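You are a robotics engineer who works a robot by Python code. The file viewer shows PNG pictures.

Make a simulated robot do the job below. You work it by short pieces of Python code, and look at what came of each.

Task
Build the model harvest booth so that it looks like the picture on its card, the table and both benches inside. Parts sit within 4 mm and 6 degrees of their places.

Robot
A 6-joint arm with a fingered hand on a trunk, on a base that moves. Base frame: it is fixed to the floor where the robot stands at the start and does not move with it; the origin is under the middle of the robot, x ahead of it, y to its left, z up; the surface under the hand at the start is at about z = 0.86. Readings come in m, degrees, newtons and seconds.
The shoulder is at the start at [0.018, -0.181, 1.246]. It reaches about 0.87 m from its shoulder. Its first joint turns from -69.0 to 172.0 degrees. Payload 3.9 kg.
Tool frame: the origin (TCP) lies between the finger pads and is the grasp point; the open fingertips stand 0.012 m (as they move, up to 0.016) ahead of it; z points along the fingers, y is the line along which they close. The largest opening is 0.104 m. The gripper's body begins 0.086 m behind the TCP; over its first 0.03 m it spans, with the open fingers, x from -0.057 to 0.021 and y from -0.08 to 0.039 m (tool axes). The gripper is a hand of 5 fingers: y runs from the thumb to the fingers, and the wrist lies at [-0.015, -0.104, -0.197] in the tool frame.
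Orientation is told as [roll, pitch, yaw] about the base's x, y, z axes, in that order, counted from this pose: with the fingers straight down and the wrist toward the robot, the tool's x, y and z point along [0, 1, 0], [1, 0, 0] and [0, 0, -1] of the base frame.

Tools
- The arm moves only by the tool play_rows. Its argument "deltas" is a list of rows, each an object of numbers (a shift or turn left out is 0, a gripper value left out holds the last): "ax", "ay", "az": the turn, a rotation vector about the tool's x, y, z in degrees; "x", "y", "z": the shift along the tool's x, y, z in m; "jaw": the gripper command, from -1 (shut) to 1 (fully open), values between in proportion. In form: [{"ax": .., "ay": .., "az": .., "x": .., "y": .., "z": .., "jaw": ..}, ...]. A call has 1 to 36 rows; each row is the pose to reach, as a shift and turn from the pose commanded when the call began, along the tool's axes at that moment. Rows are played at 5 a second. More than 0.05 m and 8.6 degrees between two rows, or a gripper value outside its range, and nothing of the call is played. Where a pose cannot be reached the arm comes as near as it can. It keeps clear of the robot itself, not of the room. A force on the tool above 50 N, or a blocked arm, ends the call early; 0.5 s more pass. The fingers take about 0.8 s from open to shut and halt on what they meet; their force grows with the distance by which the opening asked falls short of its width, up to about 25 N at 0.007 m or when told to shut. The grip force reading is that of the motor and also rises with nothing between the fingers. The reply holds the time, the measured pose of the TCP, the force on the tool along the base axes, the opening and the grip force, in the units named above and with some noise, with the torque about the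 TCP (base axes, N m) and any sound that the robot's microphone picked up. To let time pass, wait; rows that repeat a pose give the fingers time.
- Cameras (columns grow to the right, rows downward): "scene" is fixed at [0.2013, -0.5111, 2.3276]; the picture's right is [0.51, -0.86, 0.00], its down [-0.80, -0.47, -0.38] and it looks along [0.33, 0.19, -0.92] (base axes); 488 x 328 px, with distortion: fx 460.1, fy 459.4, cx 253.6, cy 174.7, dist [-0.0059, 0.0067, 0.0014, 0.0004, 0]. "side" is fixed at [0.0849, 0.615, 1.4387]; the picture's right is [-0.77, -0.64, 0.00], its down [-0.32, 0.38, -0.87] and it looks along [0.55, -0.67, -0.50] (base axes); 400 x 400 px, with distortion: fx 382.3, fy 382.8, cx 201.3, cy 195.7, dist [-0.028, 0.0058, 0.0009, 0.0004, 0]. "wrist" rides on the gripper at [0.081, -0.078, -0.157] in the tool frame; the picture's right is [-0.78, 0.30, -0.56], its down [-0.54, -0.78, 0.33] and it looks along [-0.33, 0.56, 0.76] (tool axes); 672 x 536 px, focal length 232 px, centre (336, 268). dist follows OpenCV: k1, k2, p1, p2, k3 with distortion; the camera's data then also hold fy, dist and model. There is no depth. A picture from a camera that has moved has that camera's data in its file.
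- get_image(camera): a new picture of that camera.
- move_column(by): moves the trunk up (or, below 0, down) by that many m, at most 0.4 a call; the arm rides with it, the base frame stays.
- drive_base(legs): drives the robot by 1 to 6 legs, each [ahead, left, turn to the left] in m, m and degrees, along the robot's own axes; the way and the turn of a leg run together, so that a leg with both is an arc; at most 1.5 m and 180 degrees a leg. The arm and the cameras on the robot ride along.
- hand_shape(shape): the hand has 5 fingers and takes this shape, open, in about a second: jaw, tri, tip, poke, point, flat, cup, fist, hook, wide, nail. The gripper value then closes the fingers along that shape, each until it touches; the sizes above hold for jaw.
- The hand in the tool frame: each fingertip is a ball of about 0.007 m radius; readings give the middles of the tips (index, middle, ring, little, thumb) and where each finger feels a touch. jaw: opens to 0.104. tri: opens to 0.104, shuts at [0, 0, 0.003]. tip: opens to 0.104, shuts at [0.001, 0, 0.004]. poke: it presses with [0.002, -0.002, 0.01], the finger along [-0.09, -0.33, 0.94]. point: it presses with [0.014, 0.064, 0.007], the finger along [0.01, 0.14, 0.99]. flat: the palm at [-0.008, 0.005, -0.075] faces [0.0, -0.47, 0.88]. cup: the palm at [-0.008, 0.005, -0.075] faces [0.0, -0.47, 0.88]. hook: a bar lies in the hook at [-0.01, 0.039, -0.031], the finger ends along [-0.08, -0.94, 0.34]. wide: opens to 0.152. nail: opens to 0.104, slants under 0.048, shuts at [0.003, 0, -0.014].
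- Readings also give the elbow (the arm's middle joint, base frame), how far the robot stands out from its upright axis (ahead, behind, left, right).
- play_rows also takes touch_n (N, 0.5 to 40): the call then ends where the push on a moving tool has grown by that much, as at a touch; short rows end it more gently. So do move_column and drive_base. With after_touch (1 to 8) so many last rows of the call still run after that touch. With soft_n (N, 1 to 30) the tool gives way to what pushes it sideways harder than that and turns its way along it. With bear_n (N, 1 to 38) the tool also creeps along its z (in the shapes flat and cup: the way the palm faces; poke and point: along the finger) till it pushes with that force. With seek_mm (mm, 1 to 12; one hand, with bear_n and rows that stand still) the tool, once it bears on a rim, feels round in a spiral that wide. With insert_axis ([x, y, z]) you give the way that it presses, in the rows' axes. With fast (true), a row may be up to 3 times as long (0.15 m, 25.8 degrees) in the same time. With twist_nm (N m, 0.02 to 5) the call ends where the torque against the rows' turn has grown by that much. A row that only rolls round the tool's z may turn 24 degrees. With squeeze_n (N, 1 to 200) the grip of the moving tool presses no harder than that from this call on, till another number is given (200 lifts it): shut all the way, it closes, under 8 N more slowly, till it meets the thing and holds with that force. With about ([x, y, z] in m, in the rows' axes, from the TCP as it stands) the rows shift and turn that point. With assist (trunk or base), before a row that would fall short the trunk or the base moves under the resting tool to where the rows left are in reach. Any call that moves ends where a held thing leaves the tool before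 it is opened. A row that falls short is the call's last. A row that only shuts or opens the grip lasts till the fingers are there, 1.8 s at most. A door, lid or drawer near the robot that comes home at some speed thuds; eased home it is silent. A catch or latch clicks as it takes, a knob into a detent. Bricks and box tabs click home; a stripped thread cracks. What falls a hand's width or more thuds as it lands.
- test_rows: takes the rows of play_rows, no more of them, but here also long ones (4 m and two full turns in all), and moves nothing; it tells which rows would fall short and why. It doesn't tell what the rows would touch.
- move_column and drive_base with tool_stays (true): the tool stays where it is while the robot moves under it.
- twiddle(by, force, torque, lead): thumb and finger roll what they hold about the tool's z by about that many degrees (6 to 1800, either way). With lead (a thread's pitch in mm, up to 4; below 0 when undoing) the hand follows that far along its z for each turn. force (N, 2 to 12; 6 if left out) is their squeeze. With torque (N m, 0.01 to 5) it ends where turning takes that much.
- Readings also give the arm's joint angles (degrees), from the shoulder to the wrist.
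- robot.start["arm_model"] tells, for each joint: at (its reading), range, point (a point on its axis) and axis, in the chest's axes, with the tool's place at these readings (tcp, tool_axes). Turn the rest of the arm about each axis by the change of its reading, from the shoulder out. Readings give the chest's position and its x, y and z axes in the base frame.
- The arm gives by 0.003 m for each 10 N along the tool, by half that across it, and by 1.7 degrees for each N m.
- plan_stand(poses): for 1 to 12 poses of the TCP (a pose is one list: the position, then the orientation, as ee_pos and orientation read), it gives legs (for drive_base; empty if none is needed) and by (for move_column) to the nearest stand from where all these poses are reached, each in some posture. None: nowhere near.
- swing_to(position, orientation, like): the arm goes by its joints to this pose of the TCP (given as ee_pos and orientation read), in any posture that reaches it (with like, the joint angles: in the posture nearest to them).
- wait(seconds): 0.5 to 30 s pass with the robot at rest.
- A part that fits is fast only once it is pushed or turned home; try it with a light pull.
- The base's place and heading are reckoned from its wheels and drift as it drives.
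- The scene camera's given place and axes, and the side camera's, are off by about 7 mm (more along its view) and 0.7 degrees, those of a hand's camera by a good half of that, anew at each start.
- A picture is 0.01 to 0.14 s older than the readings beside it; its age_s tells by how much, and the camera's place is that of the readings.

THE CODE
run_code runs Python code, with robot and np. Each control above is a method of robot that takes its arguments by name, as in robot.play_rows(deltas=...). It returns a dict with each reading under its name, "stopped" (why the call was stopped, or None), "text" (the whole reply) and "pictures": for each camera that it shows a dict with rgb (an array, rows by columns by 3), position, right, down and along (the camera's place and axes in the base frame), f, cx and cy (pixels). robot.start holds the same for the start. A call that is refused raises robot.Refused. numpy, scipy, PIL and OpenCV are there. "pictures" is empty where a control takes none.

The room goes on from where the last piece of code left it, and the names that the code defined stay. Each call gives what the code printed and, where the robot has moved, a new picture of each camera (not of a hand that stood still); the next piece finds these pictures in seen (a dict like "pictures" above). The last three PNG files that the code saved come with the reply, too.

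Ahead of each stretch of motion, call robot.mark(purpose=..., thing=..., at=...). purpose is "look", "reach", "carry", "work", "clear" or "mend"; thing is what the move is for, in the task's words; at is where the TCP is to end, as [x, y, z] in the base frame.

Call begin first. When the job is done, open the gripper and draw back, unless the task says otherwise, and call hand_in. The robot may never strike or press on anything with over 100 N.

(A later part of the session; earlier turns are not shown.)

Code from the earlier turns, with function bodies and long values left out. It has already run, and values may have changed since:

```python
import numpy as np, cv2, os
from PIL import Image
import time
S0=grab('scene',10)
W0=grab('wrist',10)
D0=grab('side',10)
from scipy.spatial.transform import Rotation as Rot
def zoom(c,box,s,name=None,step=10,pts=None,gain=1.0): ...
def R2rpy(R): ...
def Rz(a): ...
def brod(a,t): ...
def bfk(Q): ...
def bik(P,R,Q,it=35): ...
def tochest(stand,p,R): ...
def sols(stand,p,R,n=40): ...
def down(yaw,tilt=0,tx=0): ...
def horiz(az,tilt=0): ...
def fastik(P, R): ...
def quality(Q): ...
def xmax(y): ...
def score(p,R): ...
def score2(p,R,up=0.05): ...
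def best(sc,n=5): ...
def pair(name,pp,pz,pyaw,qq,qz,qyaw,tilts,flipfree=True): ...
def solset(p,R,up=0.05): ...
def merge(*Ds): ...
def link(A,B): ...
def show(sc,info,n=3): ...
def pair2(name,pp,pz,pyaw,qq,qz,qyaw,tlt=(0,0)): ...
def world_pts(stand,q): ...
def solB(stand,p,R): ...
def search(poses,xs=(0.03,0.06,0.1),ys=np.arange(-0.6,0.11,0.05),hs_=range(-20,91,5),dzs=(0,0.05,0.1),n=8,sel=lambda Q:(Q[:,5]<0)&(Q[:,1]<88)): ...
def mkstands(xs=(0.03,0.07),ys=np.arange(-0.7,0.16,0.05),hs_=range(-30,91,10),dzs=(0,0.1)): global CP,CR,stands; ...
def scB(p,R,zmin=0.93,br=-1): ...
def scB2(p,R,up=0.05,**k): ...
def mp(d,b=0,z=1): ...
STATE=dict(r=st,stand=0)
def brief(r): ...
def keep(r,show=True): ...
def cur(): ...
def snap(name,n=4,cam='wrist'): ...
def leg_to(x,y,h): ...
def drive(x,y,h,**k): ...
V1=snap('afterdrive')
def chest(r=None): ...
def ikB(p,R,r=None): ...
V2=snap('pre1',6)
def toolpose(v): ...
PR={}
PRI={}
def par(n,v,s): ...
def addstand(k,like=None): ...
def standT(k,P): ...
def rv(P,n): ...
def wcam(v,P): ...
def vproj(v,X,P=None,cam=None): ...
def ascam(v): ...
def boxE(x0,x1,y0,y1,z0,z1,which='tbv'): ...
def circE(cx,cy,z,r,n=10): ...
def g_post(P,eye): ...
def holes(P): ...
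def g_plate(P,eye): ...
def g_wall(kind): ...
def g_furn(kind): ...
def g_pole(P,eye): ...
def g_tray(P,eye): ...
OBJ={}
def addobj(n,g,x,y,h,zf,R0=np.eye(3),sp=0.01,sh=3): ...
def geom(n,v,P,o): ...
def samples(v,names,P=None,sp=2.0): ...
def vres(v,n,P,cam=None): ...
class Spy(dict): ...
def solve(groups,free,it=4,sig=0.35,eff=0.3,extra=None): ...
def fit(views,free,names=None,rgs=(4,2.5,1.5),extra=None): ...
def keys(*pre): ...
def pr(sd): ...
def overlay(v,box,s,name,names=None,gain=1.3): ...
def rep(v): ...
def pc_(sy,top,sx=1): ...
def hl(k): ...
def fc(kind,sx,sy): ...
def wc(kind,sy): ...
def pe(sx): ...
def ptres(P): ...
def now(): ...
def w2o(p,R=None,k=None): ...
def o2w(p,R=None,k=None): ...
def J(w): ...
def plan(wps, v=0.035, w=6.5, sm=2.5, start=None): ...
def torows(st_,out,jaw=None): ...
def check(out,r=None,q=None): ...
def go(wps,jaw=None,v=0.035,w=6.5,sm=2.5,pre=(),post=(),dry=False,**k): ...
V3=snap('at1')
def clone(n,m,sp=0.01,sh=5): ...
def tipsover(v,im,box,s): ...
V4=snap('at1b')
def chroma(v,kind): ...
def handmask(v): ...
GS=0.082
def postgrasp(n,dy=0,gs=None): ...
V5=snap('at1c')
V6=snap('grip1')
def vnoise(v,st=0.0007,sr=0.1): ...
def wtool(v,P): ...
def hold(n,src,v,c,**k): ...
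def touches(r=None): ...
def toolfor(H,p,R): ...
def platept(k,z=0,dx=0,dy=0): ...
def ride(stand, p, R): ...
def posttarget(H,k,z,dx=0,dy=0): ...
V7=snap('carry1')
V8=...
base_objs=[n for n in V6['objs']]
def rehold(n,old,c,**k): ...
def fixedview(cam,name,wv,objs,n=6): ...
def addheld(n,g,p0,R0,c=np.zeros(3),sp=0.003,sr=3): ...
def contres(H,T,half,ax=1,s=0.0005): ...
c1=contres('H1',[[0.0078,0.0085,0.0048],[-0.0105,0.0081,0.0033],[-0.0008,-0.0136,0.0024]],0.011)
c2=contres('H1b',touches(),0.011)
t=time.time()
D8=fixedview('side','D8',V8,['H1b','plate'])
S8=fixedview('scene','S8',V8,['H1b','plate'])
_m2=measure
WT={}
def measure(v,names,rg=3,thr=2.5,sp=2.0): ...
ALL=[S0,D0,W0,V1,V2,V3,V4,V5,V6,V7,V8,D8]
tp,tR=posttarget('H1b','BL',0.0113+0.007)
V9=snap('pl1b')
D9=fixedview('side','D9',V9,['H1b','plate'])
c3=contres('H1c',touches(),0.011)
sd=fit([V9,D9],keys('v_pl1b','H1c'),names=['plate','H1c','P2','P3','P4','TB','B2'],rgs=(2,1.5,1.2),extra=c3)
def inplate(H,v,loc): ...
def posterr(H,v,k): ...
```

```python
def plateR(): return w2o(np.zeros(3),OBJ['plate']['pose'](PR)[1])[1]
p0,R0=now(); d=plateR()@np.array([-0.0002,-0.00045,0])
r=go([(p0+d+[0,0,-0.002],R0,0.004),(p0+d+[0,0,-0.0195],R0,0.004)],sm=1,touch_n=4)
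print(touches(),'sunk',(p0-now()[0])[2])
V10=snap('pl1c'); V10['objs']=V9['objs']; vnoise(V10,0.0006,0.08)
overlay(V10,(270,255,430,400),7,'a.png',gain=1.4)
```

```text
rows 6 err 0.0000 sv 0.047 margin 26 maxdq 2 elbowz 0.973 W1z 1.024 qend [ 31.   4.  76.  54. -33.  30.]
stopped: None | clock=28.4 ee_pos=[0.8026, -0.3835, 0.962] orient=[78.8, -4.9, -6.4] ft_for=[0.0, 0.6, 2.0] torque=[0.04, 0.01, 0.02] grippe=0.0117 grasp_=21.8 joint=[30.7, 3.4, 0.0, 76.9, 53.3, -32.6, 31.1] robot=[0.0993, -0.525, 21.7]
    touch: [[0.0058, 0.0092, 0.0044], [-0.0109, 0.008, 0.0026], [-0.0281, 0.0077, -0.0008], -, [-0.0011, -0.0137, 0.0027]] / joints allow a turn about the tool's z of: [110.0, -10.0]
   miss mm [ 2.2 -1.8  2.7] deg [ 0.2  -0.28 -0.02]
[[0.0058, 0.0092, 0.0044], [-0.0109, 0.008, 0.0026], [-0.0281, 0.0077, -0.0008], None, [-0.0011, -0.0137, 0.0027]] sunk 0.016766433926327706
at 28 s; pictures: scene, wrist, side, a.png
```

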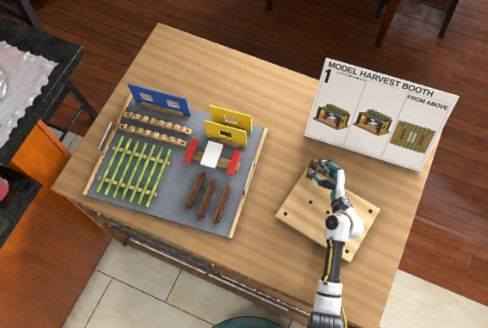

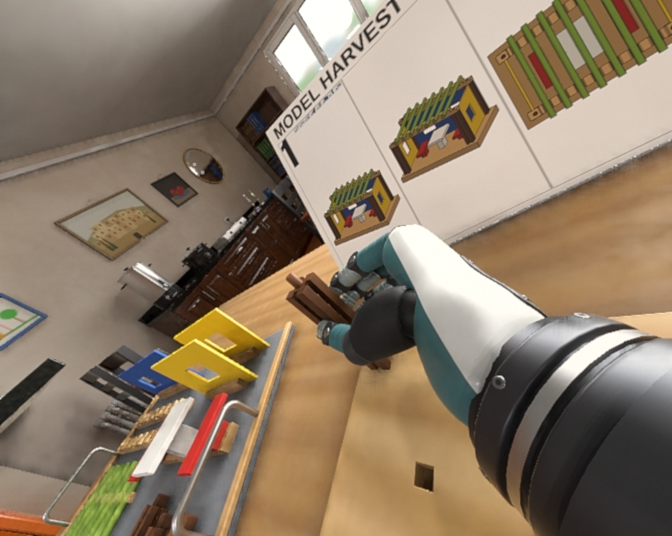

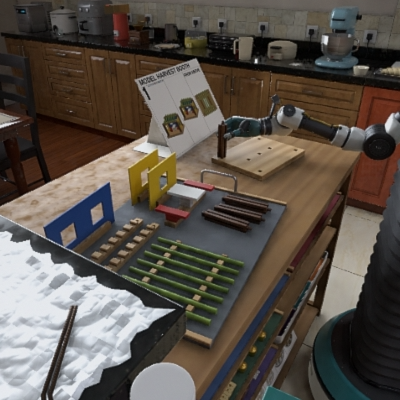

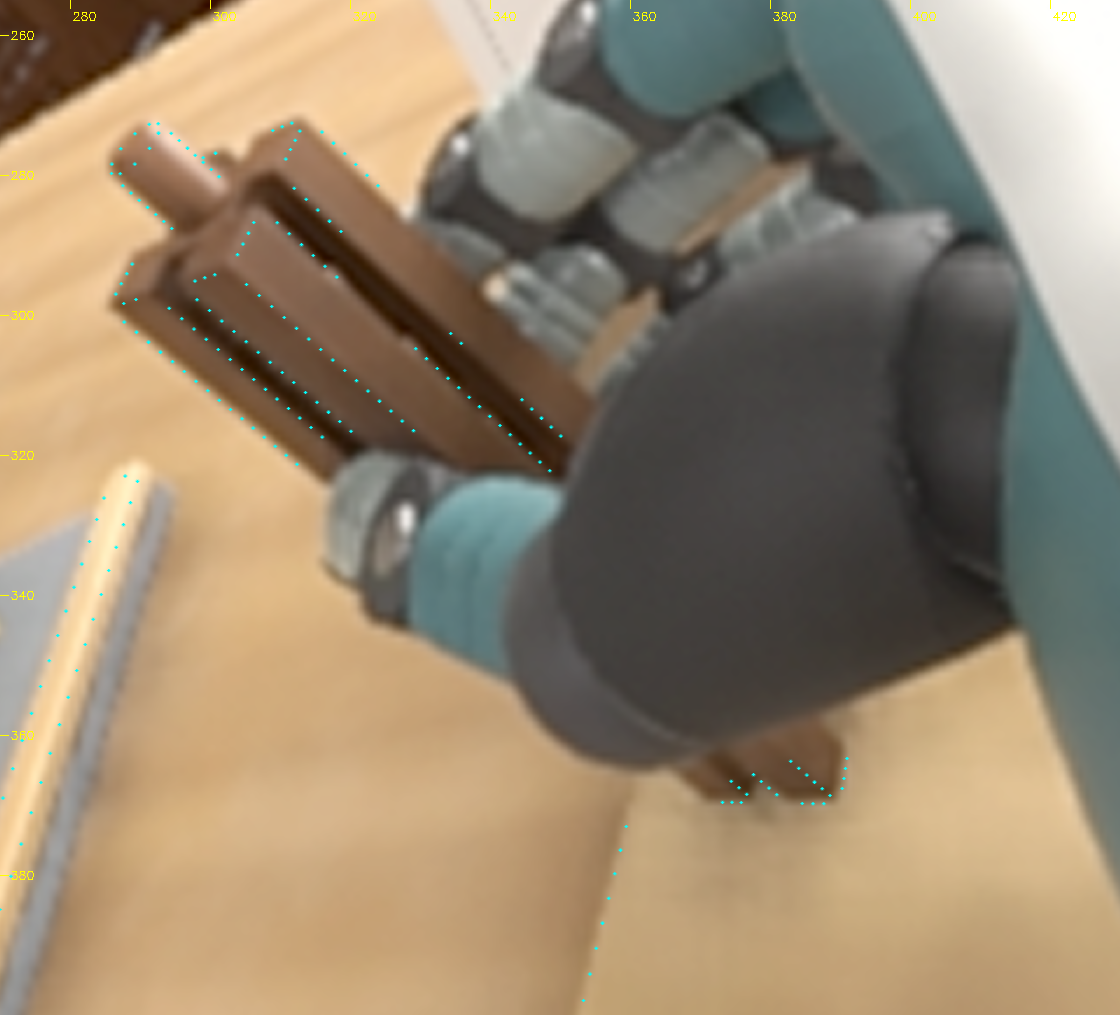

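```python
robot.mark(purpose='work',thing='first post',at=(now()[0]+[0,0,-0.001]).tolist())
p0,R0=now()
r=go([(p0+[0,0,-0.004],R0,0.0015)],sm=0.5,touch_n=6)
print(touches(),'sunk',(p0-now()[0])[2])
V11=snap('pl1d'); vnoise(V11,0.001,0.1); rehold('H1d','H1c',np.array([0,0,GS]),sp=0.001,sr=1)
V11['objs']=[n for n in V9['objs'] if n!='H1c']+['H1d']
sd=fit([V11],keys('v_pl1d','H1d'),names=['plate','H1d','P2','P3','P4','TB','B2'],rgs=(2,1.5,1.2),extra=contres('H1d',touches(),0)); pr(sd); posterr('H1d',V11,'BL')
```

```text
rows 3 err 0.0000 sv 0.045 margin 27 maxdq 2 elbowz 0.974 W1z 1.022 qend [ 31.   4.  75.  56. -32.  29.]
stopped: None | clock=29.3 ee_pos=[0.8028, -0.3838, 0.9622] orient=[79.0, -5.3, -6.5] ft_for=[-0.2, 0.6, 7.9] torque=[0.02, -0.02, -0.01] grippe=0.0118 grasp_=21.6 joint=[30.9, 3.5, 0.0, 76.2, 54.4, -32.2, 30.1] robot=[0.0993, -0.525, 21.7]
    touch: [[0.0057, 0.0092, 0.0044], [-0.0105, 0.0084, 0.002], [-0.0279, 0.0069, -0.0009], -, [0.0002, -0.0133, 0.0031]] / joints allow a turn about the tool's z of: [110.0, -10.0]
   miss mm [-0.8 -0.2  3. ] deg [ 0.19 -0.11 -0.11]
[[0.0057, 0.0092, 0.0044], [-0.0105, 0.0084, 0.002], [-0.0279, 0.0069, -0.0009], None, [0.0002, -0.0133, 0.0031]] sunk 0.0009711408748522832
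v_pl1d.x -0.29±0.10; v_pl1d.rx -0.02±0.03; v_pl1d.y 1.01±0.10; v_pl1d.ry 0.19±0.06; v_pl1d.z -1.61±0.16; v_pl1d.rz 0.14±0.02; H1d.x 0.97±0.21; H1d.rx -0.15±0.40; H1d.y 0.41±0.23; H1d.ry -0.14±0.27; H1d.z 0.28±0.48; H1d.rz 0.67±0.17
tip err mm [  0.18   0.34 -11.06] rot [ 0.11  0.26 -0.09]
at 29 s; pictures: scene, wrist, side
```

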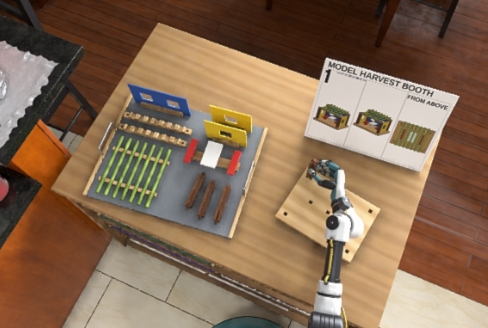

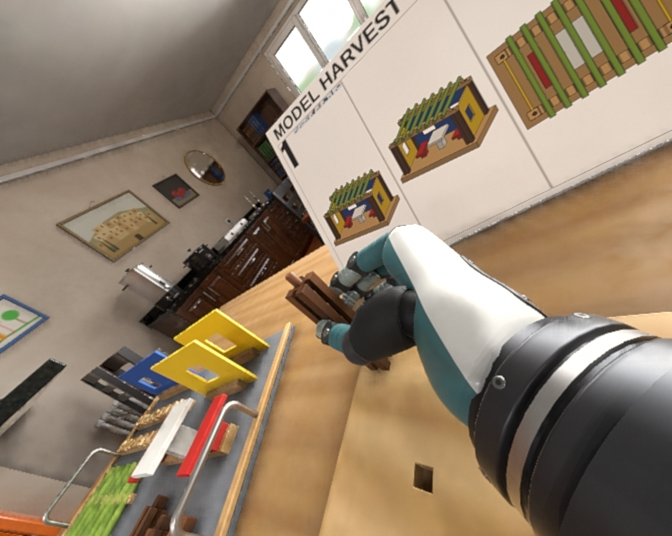

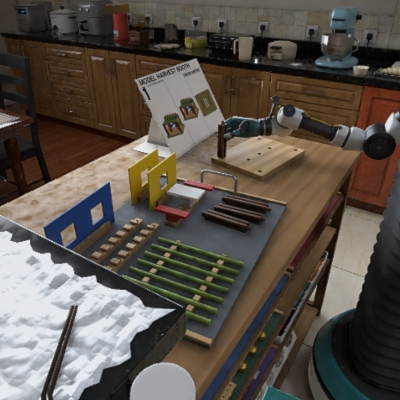

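```python
p0,R0=now()
rows=torows((p0,R0),[(p0+[0,0,z],R0,0) for z in (0.002,0.004,0.0055,0.0055,0.0055)])
r=keep(robot.play_rows(deltas=rows)); print('rose',(now()[0]-p0)[2])
V12=snap('pl1e'); vnoise(V12,0.001,0.1); rehold('H1e','H1d',np.array([0,0,GS]),sp=0.001,sr=1)
V12['objs']=[n for n in V9['objs'] if n!='H1c']+['H1e']
sd=fit([V12],keys('v_pl1e','H1e'),names=['plate','H1e','P2','P3','P4','TB','B2'],rgs=(2,1.5,1.2),extra=contres('H1e',touches(),0)); pr(sd); posterr('H1e',V12,'BL')
```

```text
stopped: None | clock=30.4 ee_pos=[0.8031, -0.3839, 0.9627] orient=[78.7, -4.9, -6.4] ft_for=[-0.5, 0.7, 1.2] torque=[0.01, -0.01, -0.02] grippe=0.0125 grasp_=22.0 joint=[30.8, 3.5, 0.0, 76.8, 53.3, -32.7, 31.2] robot=[0.0994, -0.525, 21.7]
    mean force: [0.1, 0.53, 1.41] / touch: [[0.0061, 0.0087, 0.0042], [-0.0116, 0.0072, 0.0032], [-0.028, 0.007, -0.0007], -, [-0.0013, -0.0133, 0.0028]] / joints allow a turn about the tool's z of: [110.0, -10.0]
rose -0.0004861339571006207
v_pl1e.x -0.02±0.11; v_pl1e.rx 0.05±0.03; v_pl1e.y -0.26±0.12; v_pl1e.ry 0.09±0.06; v_pl1e.z -1.17±0.18; v_pl1e.rz -0.12±0.04; H1e.x -0.47±0.22; H1e.rx 0.17±0.42; H1e.y -0.29±0.27; H1e.ry -0.64±0.58; H1e.z -0.30±0.54; H1e.rz 0.58±0.34
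tip err mm [  0.4   -1.43 -11.5 ] rot [-0.58  1.1  -0.32]
at 30 s; pictures: scene, wrist, side
```

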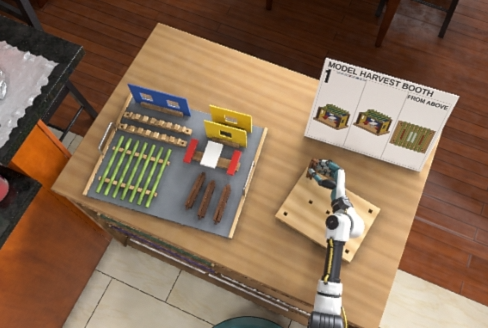

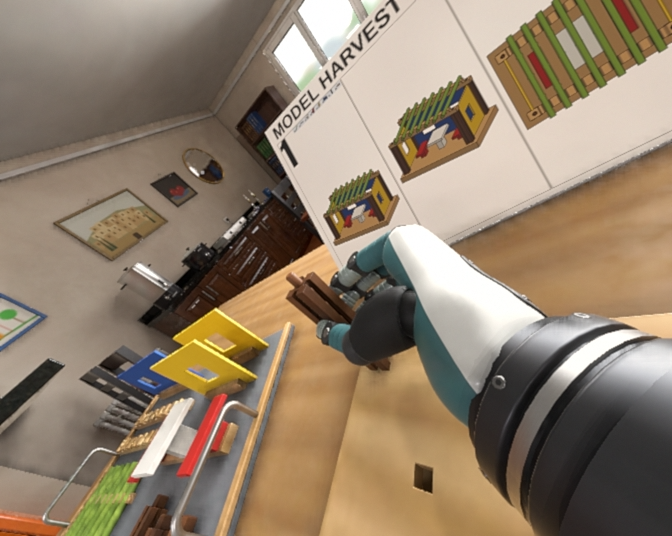

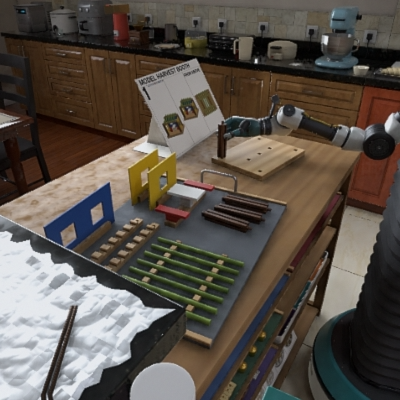

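```python
p0,R0=now()
rows=torows((p0,R0),[(p0+[0,0,z],R0,0) for z in (0.002,0.0045,0.0045,0.0045)])
r=keep(robot.play_rows(deltas=rows)); print('rose',(now()[0]-p0)[2])
V13=snap('pl1f'); vnoise(V13,0.001,0.1); rehold('H1f','H1c',np.array([0,0,GS]),sp=0.001,sr=0.6)
V13['objs']=[n for n in V9['objs'] if n!='H1c']+['H1f']
sd=fit([V13],keys('v_pl1f','H1f'),names=['plate','H1f','P2','P3','P4','TB','B2'],rgs=(2,1.5,1.2),extra=contres('H1f',touches(),0)); pr(sd); posterr('H1f',V13,'BL')
Image.fromarray(np.hstack([zoom(v,(360,345,405,385),14,gain=1.4) for v in (V11,V13)])).save('a.png')
```

```text
stopped: None | clock=31.4 ee_pos=[0.8033, -0.3839, 0.967] orient=[78.7, -4.8, -6.4] ft_for=[-1.0, 0.5, 1.2] torque=[0.04, 0.0, 0.0] grippe=0.0125 grasp_=21.9 joint=[30.8, 3.4, 0.0, 77.5, 52.3, -33.2, 32.3] robot=[0.0993, -0.525, 21.7]
    mean force: [-0.02, 0.58, -0.58] / touch: [[0.0058, 0.009, 0.0048], [-0.0111, 0.0082, 0.0028], [-0.0282, 0.0071, -0.0002], -, [-0.0013, -0.0125, 0.0029]] / joints allow a turn about the tool's z of: [110.0, -10.0]
rose 0.004742166353904342
v_pl1f.x 0.28±0.11; v_pl1f.rx -0.02±0.05; v_pl1f.y -0.04±0.14; v_pl1f.ry 0.19±0.06; v_pl1f.z -0.96±0.28; v_pl1f.rz 0.14±0.03; H1f.x 0.31±0.20; H1f.rx 0.06±0.36; H1f.y 0.49±0.22; H1f.ry 0.16±0.25; H1f.z 0.62±0.46; H1f.rz 0.38±0.16
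tip err mm [ 1.71  0.25 -6.87] rot [0.15 0.3  0.31]
at 31 s; pictures: scene, wrist, side, a.png
```

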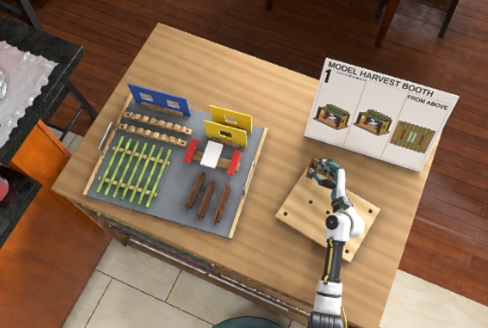

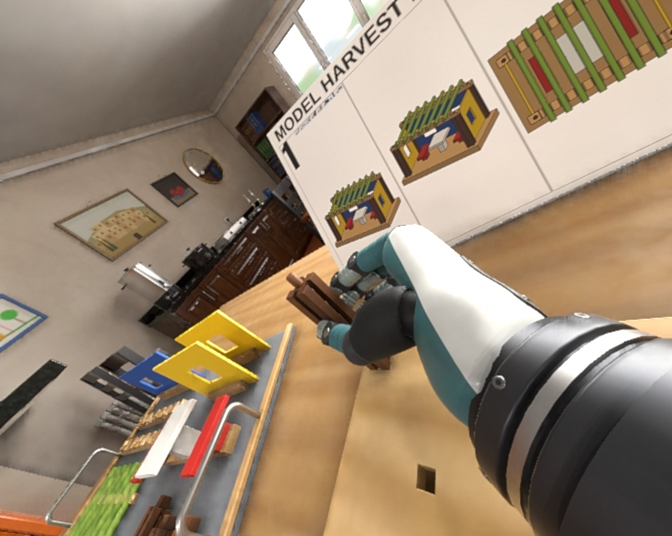

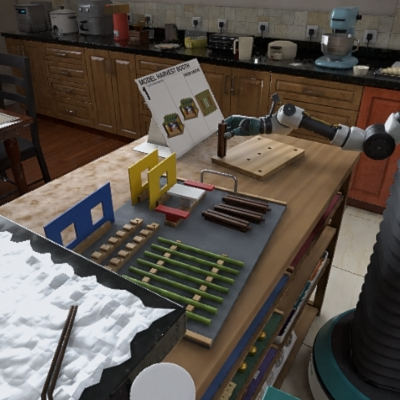

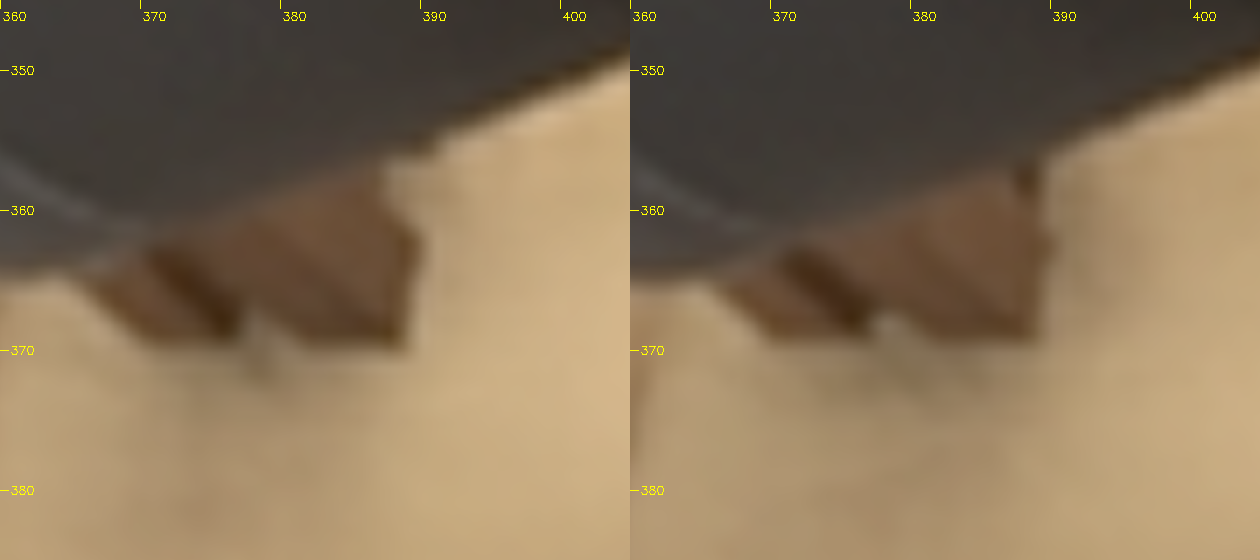

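```python
p0,R0=now()
r=go([(p0+[0,0,-0.019],R0,0.004)],sm=0.5,touch_n=13)
print(r['text'][-300:]); print(touches(),'sunk',(p0-now()[0])[2])
V14=snap('pl1g'); vnoise(V14,0.001,0.1); rehold('H1g','H1d',np.array([0,0,GS]),sp=0.002,sr=1)
V14['objs']=[n for n in V9['objs'] if n!='H1c']+['H1g']
sd=fit([V14],keys('v_pl1g','H1g'),names=['plate','H1g','P2','P3','P4','TB','B2'],rgs=(3,2,1.5,1.2),extra=contres('H1g',touches(),0)); pr(sd); posterr('H1g',V14,'BL')
```

```text
rows 5 err 0.0000 sv 0.044 margin 27 maxdq 2 elbowz 0.973 W1z 1.013 qend [ 31.   4.  74.  58. -31.  27.]
stopped: stopped in row 5: the force on the tool changed by as much as was asked; the commanded pose now lies on the row's line, as far along as the tool got | clock=33.0 ee_pos=[0.8046, -0.3832, 0.9609] orient=[79.2, -5.0, -6.7] ft_for=[-0.9, 0.1, 2.7] torque=[0.0, 0.06, -0.01] grippe=0.0124 grasp_=22.2 joint=[30.9, 3.5, 0.0, 76.3, 54.3, -32.0, 30.3] robot=[0.0994, -0.525, 21.7]
    touch: [[0.007, 0.0104, 0.0048], [-0.0113, 0.0083, 0.0026], [-0.028, 0.007, -0.0006], -, [-0.0004, -0.0127, 0.0025]] / joints allow a turn about the tool's z of: [110.0, -10.0] / stopped in row 5: the force on the tool changed by as much as was asked; the commanded pose now lies on the row's line, as far along as the tool got
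   miss mm [ 1.7  0.4 14.8] deg [ 0.38 -0.36 -0.24]
321, 0.289, 0.306]
chest position: [0.0852, -0.5372, 1.2457]
chest axes: [[0.9287, 0.3693, -0.033], [-0.3694, 0.9293, 0.002], [0.0314, 0.0103, 0.9995]]
stopped in row 5: the force on the tool changed by as much as was asked; the commanded pose now lies on the row's line, as far along as the tool got
[[0.007, 0.0104, 0.0048], [-0.0113, 0.0083, 0.0026], [-0.028, 0.007, -0.0006], None, [-0.0004, -0.0127, 0.0025]] sunk 0.0041950055377720785
v_pl1g.x -0.37±0.10; v_pl1g.rx 0.02±0.05; v_pl1g.y 0.23±0.14; v_pl1g.ry 0.22±0.06; v_pl1g.z -1.71±0.27; v_pl1g.rz 0.15±0.03; H1g.x 0.25±0.22; H1g.rx 0.59±0.41; H1g.y 0.38±0.25; H1g.ry -0.64±0.27; H1g.z 0.28±0.53; H1g.rz 0.78±0.17
tip err mm [  1.53   0.38 -10.83] rot [-0.3   1.18  0.15]
at 33 s; pictures: scene, wrist, side
```

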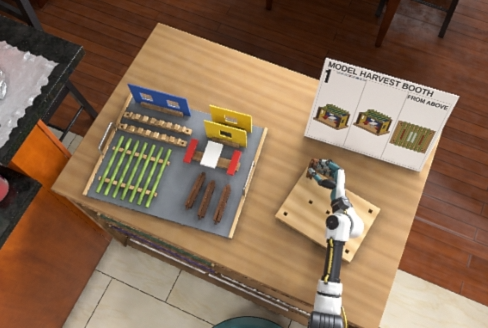

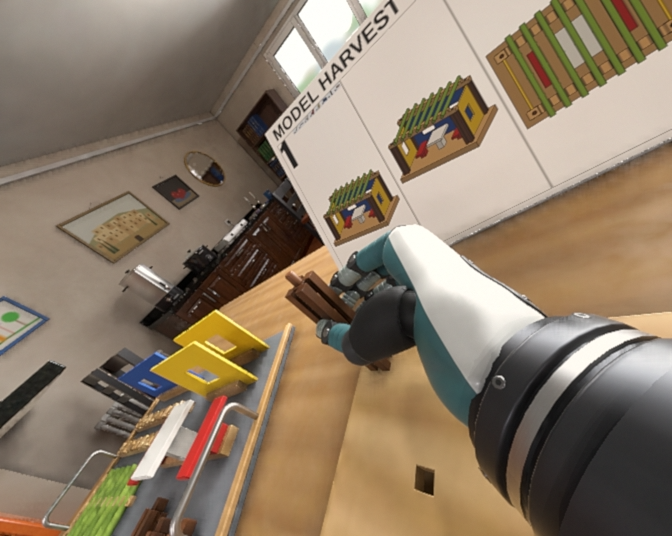

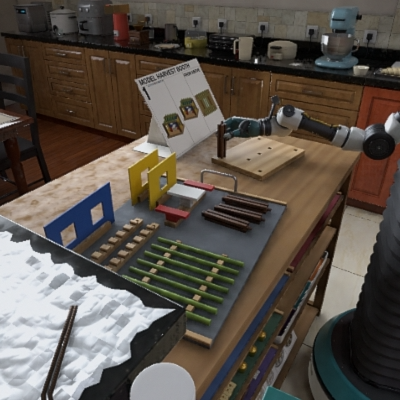

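```python
def addplaced(n,g,k,R0=np.eye(3),z=lambda P:0,off=(0,0),sp=0.0007,sr=(0.5,0.5,1.5)):
    par(n+'.x',0,sp);par(n+'.y',0,sp);par(n+'.z',0,0.0004)
    for a,s_ in zip('xyz',sr): par(n+'.r'+a,0,s_)
    def pose(P,v=None):
        p,R=OBJ['plate']['pose'](P); x,y=holes(P)[k]
        return p+R@np.array([x+off[0]+P[n+'.x'],y+off[1]+P[n+'.y'],z(P)+P[n+'.z']]),R@rv(P,n)@R0
    OBJ[n]=dict(g=g,pose=pose)
addplaced('QBL',g_post,'BL')
CUR=[n for n in V9['objs'] if n!='H1c']+['QBL']
def turn(h,**k):
    r=keep(robot.drive_base(legs=[[0,0,float(h-STATE['r']['robot x, y, heading'][2])]],**k)); STATE['stand']+=1; addstand(STATE['stand'],STATE['stand']-1); return r
def drive(x,y,h,**k):
    r=keep(robot.drive_base(legs=[leg_to(x,y,h)],**k)); STATE['stand']+=1; addstand(STATE['stand'],STATE['stand']-1); return r
NV=[0]
def look(tag,objs=None,n=4):
    NV[0]+=1; v=snap('%s_%d'%(tag,NV[0]),n); v['objs']=list(objs or CUR); return v
def localize(v,names=None,rgs=(6,4,2.5,1.5)):
    names=[n for n in (names or v['objs']) if n[0]!='H']
    sd=fit([v],keys('st%d'%v['stand']),names=names,rgs=rgs); 
    vnoise(v,0.0006,0.08); sd2=fit([v],keys('st%d'%v['stand'])+keys(v['nz']),names=names,rgs=(1.5,)); pr(sd2); rep(v)
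def refine(v,extra_free=(),names=None,rgs=(2.5,1.5,1.2),extra=None):
    if 'nz' not in v: vnoise(v,0.0008,0.1)
    sd=fit([v],keys(v['nz'])+list(extra_free),names=names,rgs=rgs,extra=extra); pr(sd); rep(v)
def here(): return tuple(STATE['r']['robot x, y, heading'][:2])
g,gR=postgrasp('P2',0.0015); stand=(*here(),65)
print(solB(stand,g,gR),solB(stand,g+[-0.01,-0.01,0.15],gR))
cp_,cR_=ride(stand,g+[-0.012,-0.012,0.15],gR); print(cp_)
p0,R0=now(); back=-R0[:,2]
robot.mark(purpose='clear',thing='first post',at=(p0+0.05*back).tolist())
r=keep(robot.play_rows(deltas=[dict(jaw=J(0.05))])); print(r['fingertips'])
wps=[(p0+0.035*back,R0,0.02),(p0+0.07*back+[-0.01,0,0.025],R0),(cp_,cR_)]
st_,out=plan(wps,w=7); check(out); print(np.array([o[0] for o in out]).round(3))
v=look('rel1'); refine(v,keys('QBL')); overlay(v,(270,230,470,420),5,'a.png')
```

```text
(array([ 30.0532,  -1.858 ,   0.    ,  89.9638,   7.47  , -79.6942, -36.9698]), np.float64(0.10389268434520857), np.float64(21.142011800172313)) (array([  42.2243,   -3.148 ,    0.    ,  101.3939,    6.1922, -103.078 ,  -33.7843]), np.float64(0.08919956471039481), np.float64(11.922035644594828))
[ 0.7127 -0.4968  1.034 ]
stopped: None | clock=35.0 ee_pos=[0.8032, -0.3814, 0.9596] orient=[79.1, -5.1, -6.6] ft_for=[0.3, 0.9, 0.3] torque=[-0.05, -0.01, 0.03] grippe=0.0495 grasp_=0.0 joint=[30.7, 3.3, 0.0, 76.3, 54.3, -32.0, 30.1] robot=[0.0993, -0.525, 21.7]
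    mean force: [-0.14, -0.19, 0.64] / joints allow a turn about the tool's z of: [110.0, -10.0]
[[0.006, 0.0323, 0.004], [-0.0126, 0.0318, 0.0047], [-0.0275, 0.0328, -0.0003], [-0.0423, 0.0347, -0.0124], [0.0004, -0.0331, 0.0029]]
rows 21 err 0.0001 sv 0.046 margin 11 maxdq 7 elbowz 0.962 W1z 1.022 qend [  42.   -3.  103.    6. -104.  -34.]
[[ 0.804 -0.386  0.961]
 [ 0.803 -0.398  0.964]
 [ 0.8   -0.417  0.974]
 [ 0.794 -0.437  0.988]
 [ 0.786 -0.45   1.   ]
 [ 0.781 -0.456  1.004]
 [ 0.776 -0.459  1.007]
 [ 0.771 -0.462  1.009]
 [ 0.766 -0.465  1.011]
 [ 0.761 -0.468  1.013]
 [ 0.756 -0.471  1.015]
 [ 0.751 -0.474  1.017]
 [ 0.746 -0.477  1.019]
 [ 0.741 -0.48   1.022]
 [ 0.736 -0.483  1.024]
 [ 0.731 -0.486  1.026]
 [ 0.726 -0.489  1.028]
 [ 0.721 -0.492  1.03 ]
 [ 0.717 -0.494  1.032]
 [ 0.714 -0.496  1.034]
 [ 0.713 -0.497  1.034]]
v_rel1_1.x -0.17±0.09; v_rel1_1.rx -0.09±0.02; v_rel1_1.y -0.37±0.09; v_rel1_1.ry 0.16±0.05; v_rel1_1.z -1.02±0.14; v_rel1_1.rz 0.13±0.02; QBL.x 0.34±0.26; QBL.y 0.66±0.36; QBL.z -0.27±0.23; QBL.rx -0.57±0.24; QBL.ry 0.69±0.18; QBL.rz 0.23±0.36
rel1_1 {'P2': (82, 0.27), 'P3': (23, 0.49), 'P4': (22, 0.57), 'plate': (73, 0.11), 'YN': (119, 0.22), 'YF': (117, 0.38), 'BW': (71, 0.51), 'TB': (121, 0.2), 'B1': (25, 0.06), 'B2': (104, 0.33), 'tray': (130, 0.42), 'QBL': (226, 0.25), 'L0': (29, 0.31), 'L1': (24, 0.65), 'L2': (27, 0.67), 'L3': (24, 0.47), 'L4': (22, 0.41), 'L5': (18, 0.91), 'L6': (29, 0.36)}
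at 35 s; pictures: scene, wrist, side, a.png
```

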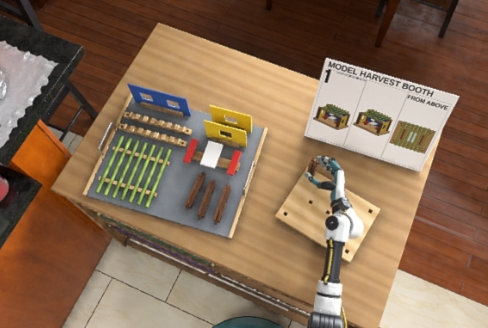

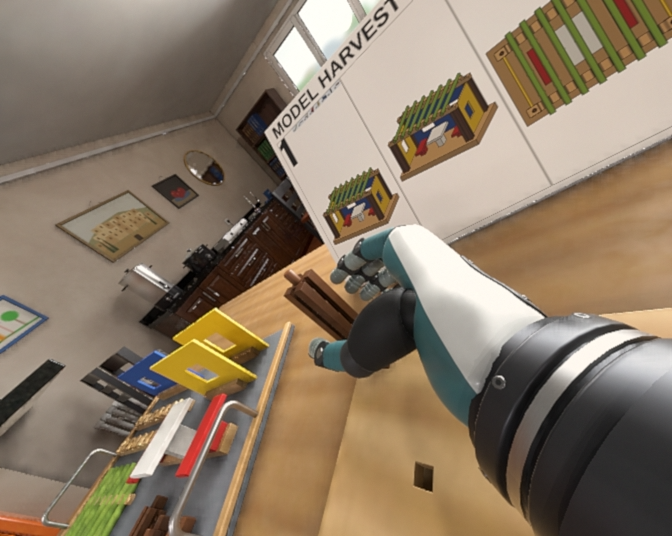

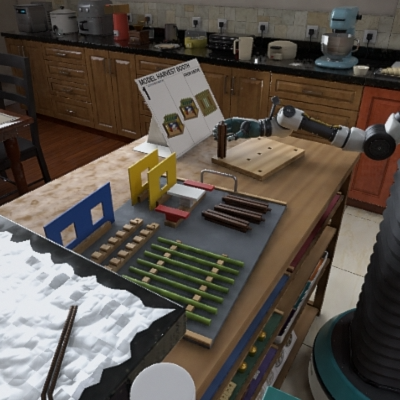

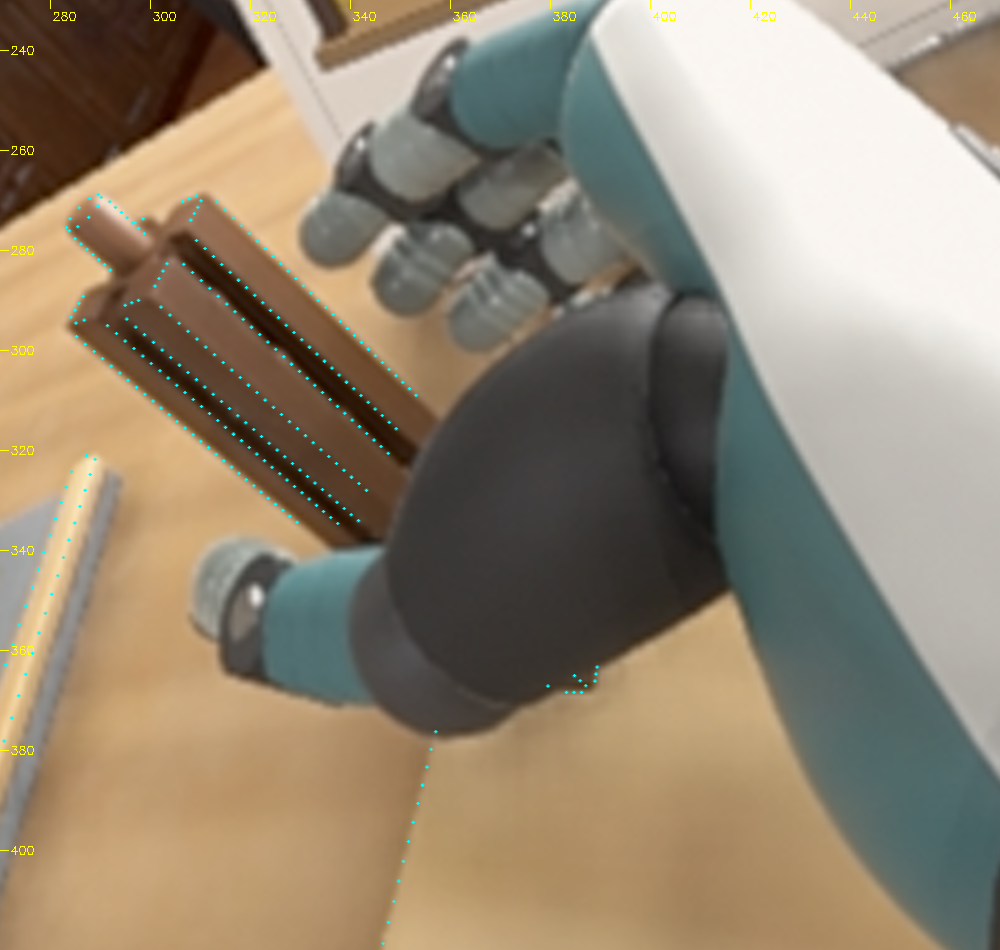

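```python
r=go(wps,w=7.5,jaw=[(0,J(0.05)),(2.1,J(0.05)),(2.4,J(0.034))]); print(r['fingertips'])
va=look('ret1')
robot.mark(purpose='reach',thing='second post',at=g.tolist())
r=turn(65); v=look('pre2'); localize(v)
overlay(v,(100,130,500,536),2.8,'a.png')
```

```text
rows 20 err 0.0001 sv 0.046 margin 11 maxdq 7 elbowz 0.962 W1z 1.022 qend [  42.   -3.  103.    6. -104.  -34.]
stopped: None | clock=39.3 ee_pos=[0.7111, -0.4973, 1.036] orient=[-15.0, 0.6, 54.8] ft_for=[-0.2, 0.2, 0.4] torque=[0.0, 0.0, -0.02] grippe=0.0329 grasp_=0.1 joint=[42.5, -4.2, 0.0, 102.5, 4.6, -104.8, -33.9] robot=[0.0993, -0.525, 21.7]
    joints allow a turn about the tool's z of: [30.0, -30.0]
   miss mm [-0.6 -0.4  1.2] deg [-0.55  0.28 -0.1 ]
[[0.0055, 0.0237, 0.0039], [-0.0108, 0.0241, 0.0046], [-0.0276, 0.0251, -0.0002], [-0.0426, 0.0273, -0.0124], [-0.0001, -0.0248, 0.0034]]
stopped: None | clock=41.8 ee_pos=[0.5353, -0.0974, 1.0353] orient=[-15.0, 0.5, 96.8] ft_for=[-0.3, 0.2, -0.2] torque=[-0.01, 0.03, 0.0] grippe=0.0329 grasp_=0.0 joint=[42.4, -4.1, 0.0, 102.6, 4.7, -104.8, -33.9] robot=[0.0984, -0.5276, 63.9]
st3.x 1.13±0.69; st3.y 7.07±0.63; st3.h 0.57±0.08; v_pre2_3.x -0.00±0.60; v_pre2_3.rx 0.03±0.04; v_pre2_3.y 0.00±0.60; v_pre2_3.ry -0.04±0.05; v_pre2_3.z 0.10±0.15; v_pre2_3.rz 0.00±0.08
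pre2_3 {'P2': (294, 0.38), 'P3': (340, 0.31), 'P4': (388, 0.16), 'YN': (123, 0.29), 'YF': (35, 1.4), 'BW': (1, 0.22), 'TB': (45, 0.36), 'B1': (36, 0.69), 'B2': (81, 0.29), 'tray': (273, 0.28), 'L0': (111, 0.44), 'L1': (117, 0.52), 'L2': (121, 0.51), 'L3': (124, 0.43), 'L4': (122, 0.36), 'L5': (120, 0.41), 'L6': (118, 0.23)}
at 42 s; pictures: scene, wrist, side, a.png
```

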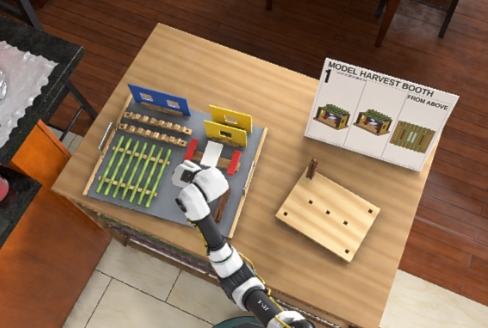

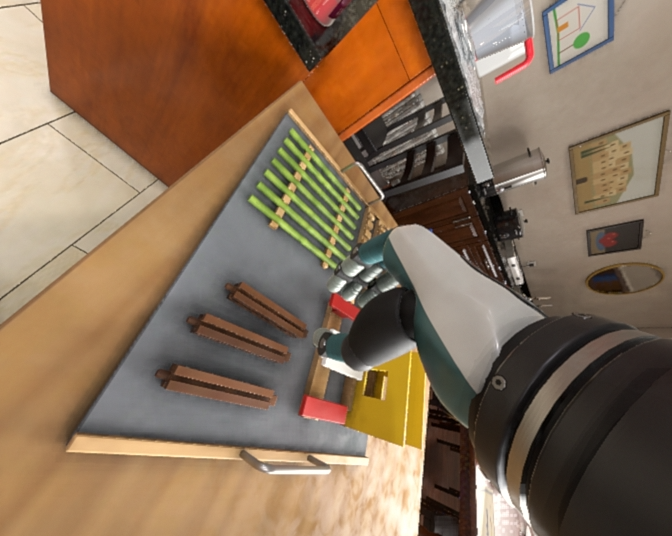

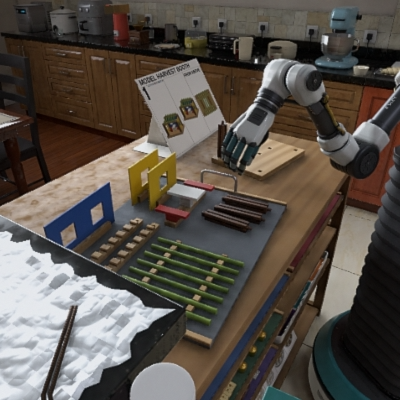

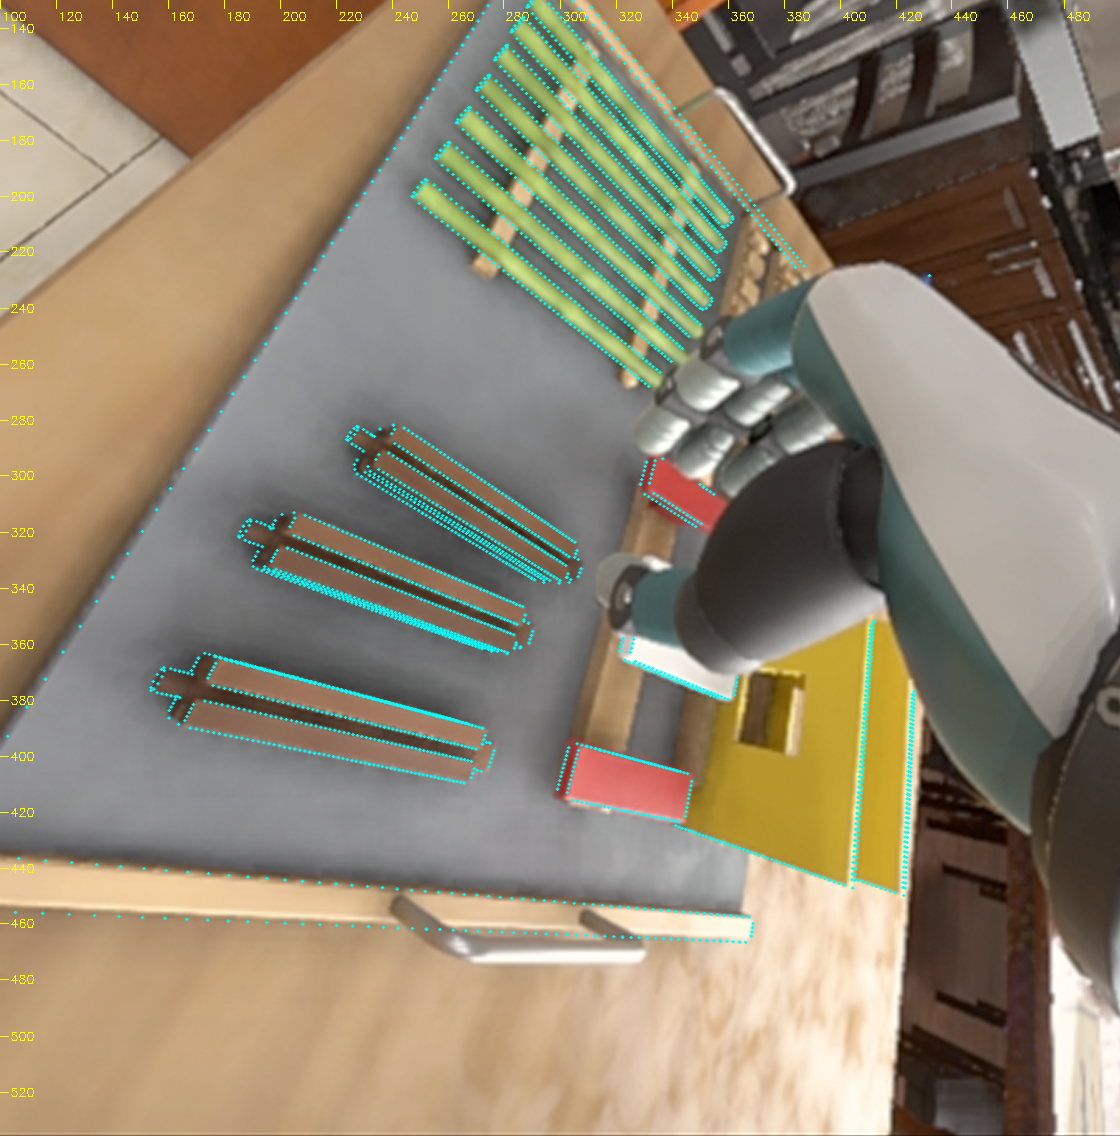

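```python
def go(wps,jaw=None,v=0.035,w=6.5,sm=2.5,pre=(),post=(),dry=False,view=None,**k):
    start=w2o(*wtool(view,PR)) if view is not None else None
    st_,out=plan(wps,v,w,sm,start); ok=check(out); rows=list(pre)+torows(st_,out,jaw)
    for j in post: rows.append(dict(rows[-1],jaw=j))
    if dry or not ok:
        print('DRY' if dry else 'NOT OK',robot.test_rows(deltas=rows[:36])['text']); 
        if not dry: raise RuntimeError('path not feasible')
        return rows
    r=keep(robot.play_rows(deltas=rows,**k),False); p,R=now()
    ex=[l for l in r['text'].split('\n') if not l.startswith(('clock','ee_pos','orientation','ft_force','torque','gripper_width','grasp_force','shape','fingertips','joint','elbow','trunk travel','robot x','stands out','chest','stopped in','touch'))]
    print('  t',r['clock'],'stop:',(r['stopped'] or '')[:70],'F',r['ft_force'],'w',r['gripper_width'],'gf',r['grasp_force'],'miss',((p-wps[-1][0])*1e3).round(1),np.degrees(Rot.from_matrix(R@wps[-1][1].T).as_rotvec()).round(2),ex)
    return r
def pick_post(n,v,dy):
    g,gR=postgrasp(n,dy)
    go([(g+[0,0,0.06],gR),(g+[0,0,0.029],gR,0.02)],view=v)
    v=look('hov'); refine(v,names=[m for m in CUR if m[0] in 'PT' or m in('tray','B1','B2')])
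    r=go([(g+[0,0,0.022],gR,0.005),(g,gR,0.005)],sm=1,view=v,touch_n=3)
    print(touches(),r['fingertips'])
    return r
r=pick_post('P2',v,0.0015)
v=look('at2'); refine(v); overlay(v,(260,240,430,430),6,'a.png',gain=1.6)
```

```text
rows 7 err 0.0000 sv 0.089 margin 12 maxdq 5 elbowz 0.980 W1z 1.116 qend [ 33.  -3.  91.   6. -84. -37.]
  t 43.6 stop:  F [0.1, 1.0, -0.4] w 0.0329 gf 0.1 miss [0.7 2.  0.6] [-0.21  0.08 -0.01] []
v_hov_4.x -1.32±0.06; v_hov_4.rx 0.00±0.03; v_hov_4.y -1.58±0.03; v_hov_4.ry 0.02±0.03; v_hov_4.z -0.30±0.06; v_hov_4.rz -0.04±0.02
hov_4 {'P2': (194, 0.25), 'P3': (456, 0.33), 'P4': (456, 0.2), 'TB': (81, 0.15), 'B2': (93, 0.33), 'tray': (187, 0.25)}
rows 7 err 0.0001 sv 0.104 margin 19 maxdq 1 elbowz 0.973 W1z 1.088 qend [ 31.  -3.  89.   7. -79. -38.]
  t 45.3 stop:  F [0.3, 0.1, -0.1] w 0.0329 gf 0.1 miss [ 4.   0.3 -0.2] [ 0.04 -0.33 -0.08] []
[None, None, None, None, None] [[0.0055, 0.0237, 0.0039], [-0.0108, 0.0241, 0.0046], [-0.0276, 0.0251, -0.0002], [-0.0426, 0.0273, -0.0124], [-0.0001, -0.0248, 0.0034]]
v_at2_5.x -1.30±0.13; v_at2_5.rx -0.05±0.02; v_at2_5.y -0.18±0.03; v_at2_5.ry 0.17±0.03; v_at2_5.z -0.32±0.05; v_at2_5.rz 0.01±0.02
at2_5 {'P2': (163, 0.35), 'P3': (393, 0.39), 'P4': (447, 0.22), 'YN': (32, 0.09), 'BW': (110, 0.36), 'TB': (39, 0.17), 'B2': (95, 0.26), 'tray': (164, 0.43), 'L0': (72, 0.25), 'L1': (84, 0.28), 'L2': (94, 0.42), 'L3': (107, 0.59), 'L4': (116, 0.84), 'L5': (72, 0.61), 'L6': (71, 0.22)}
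at 45 s; pictures: scene, wrist, side, a.png
```

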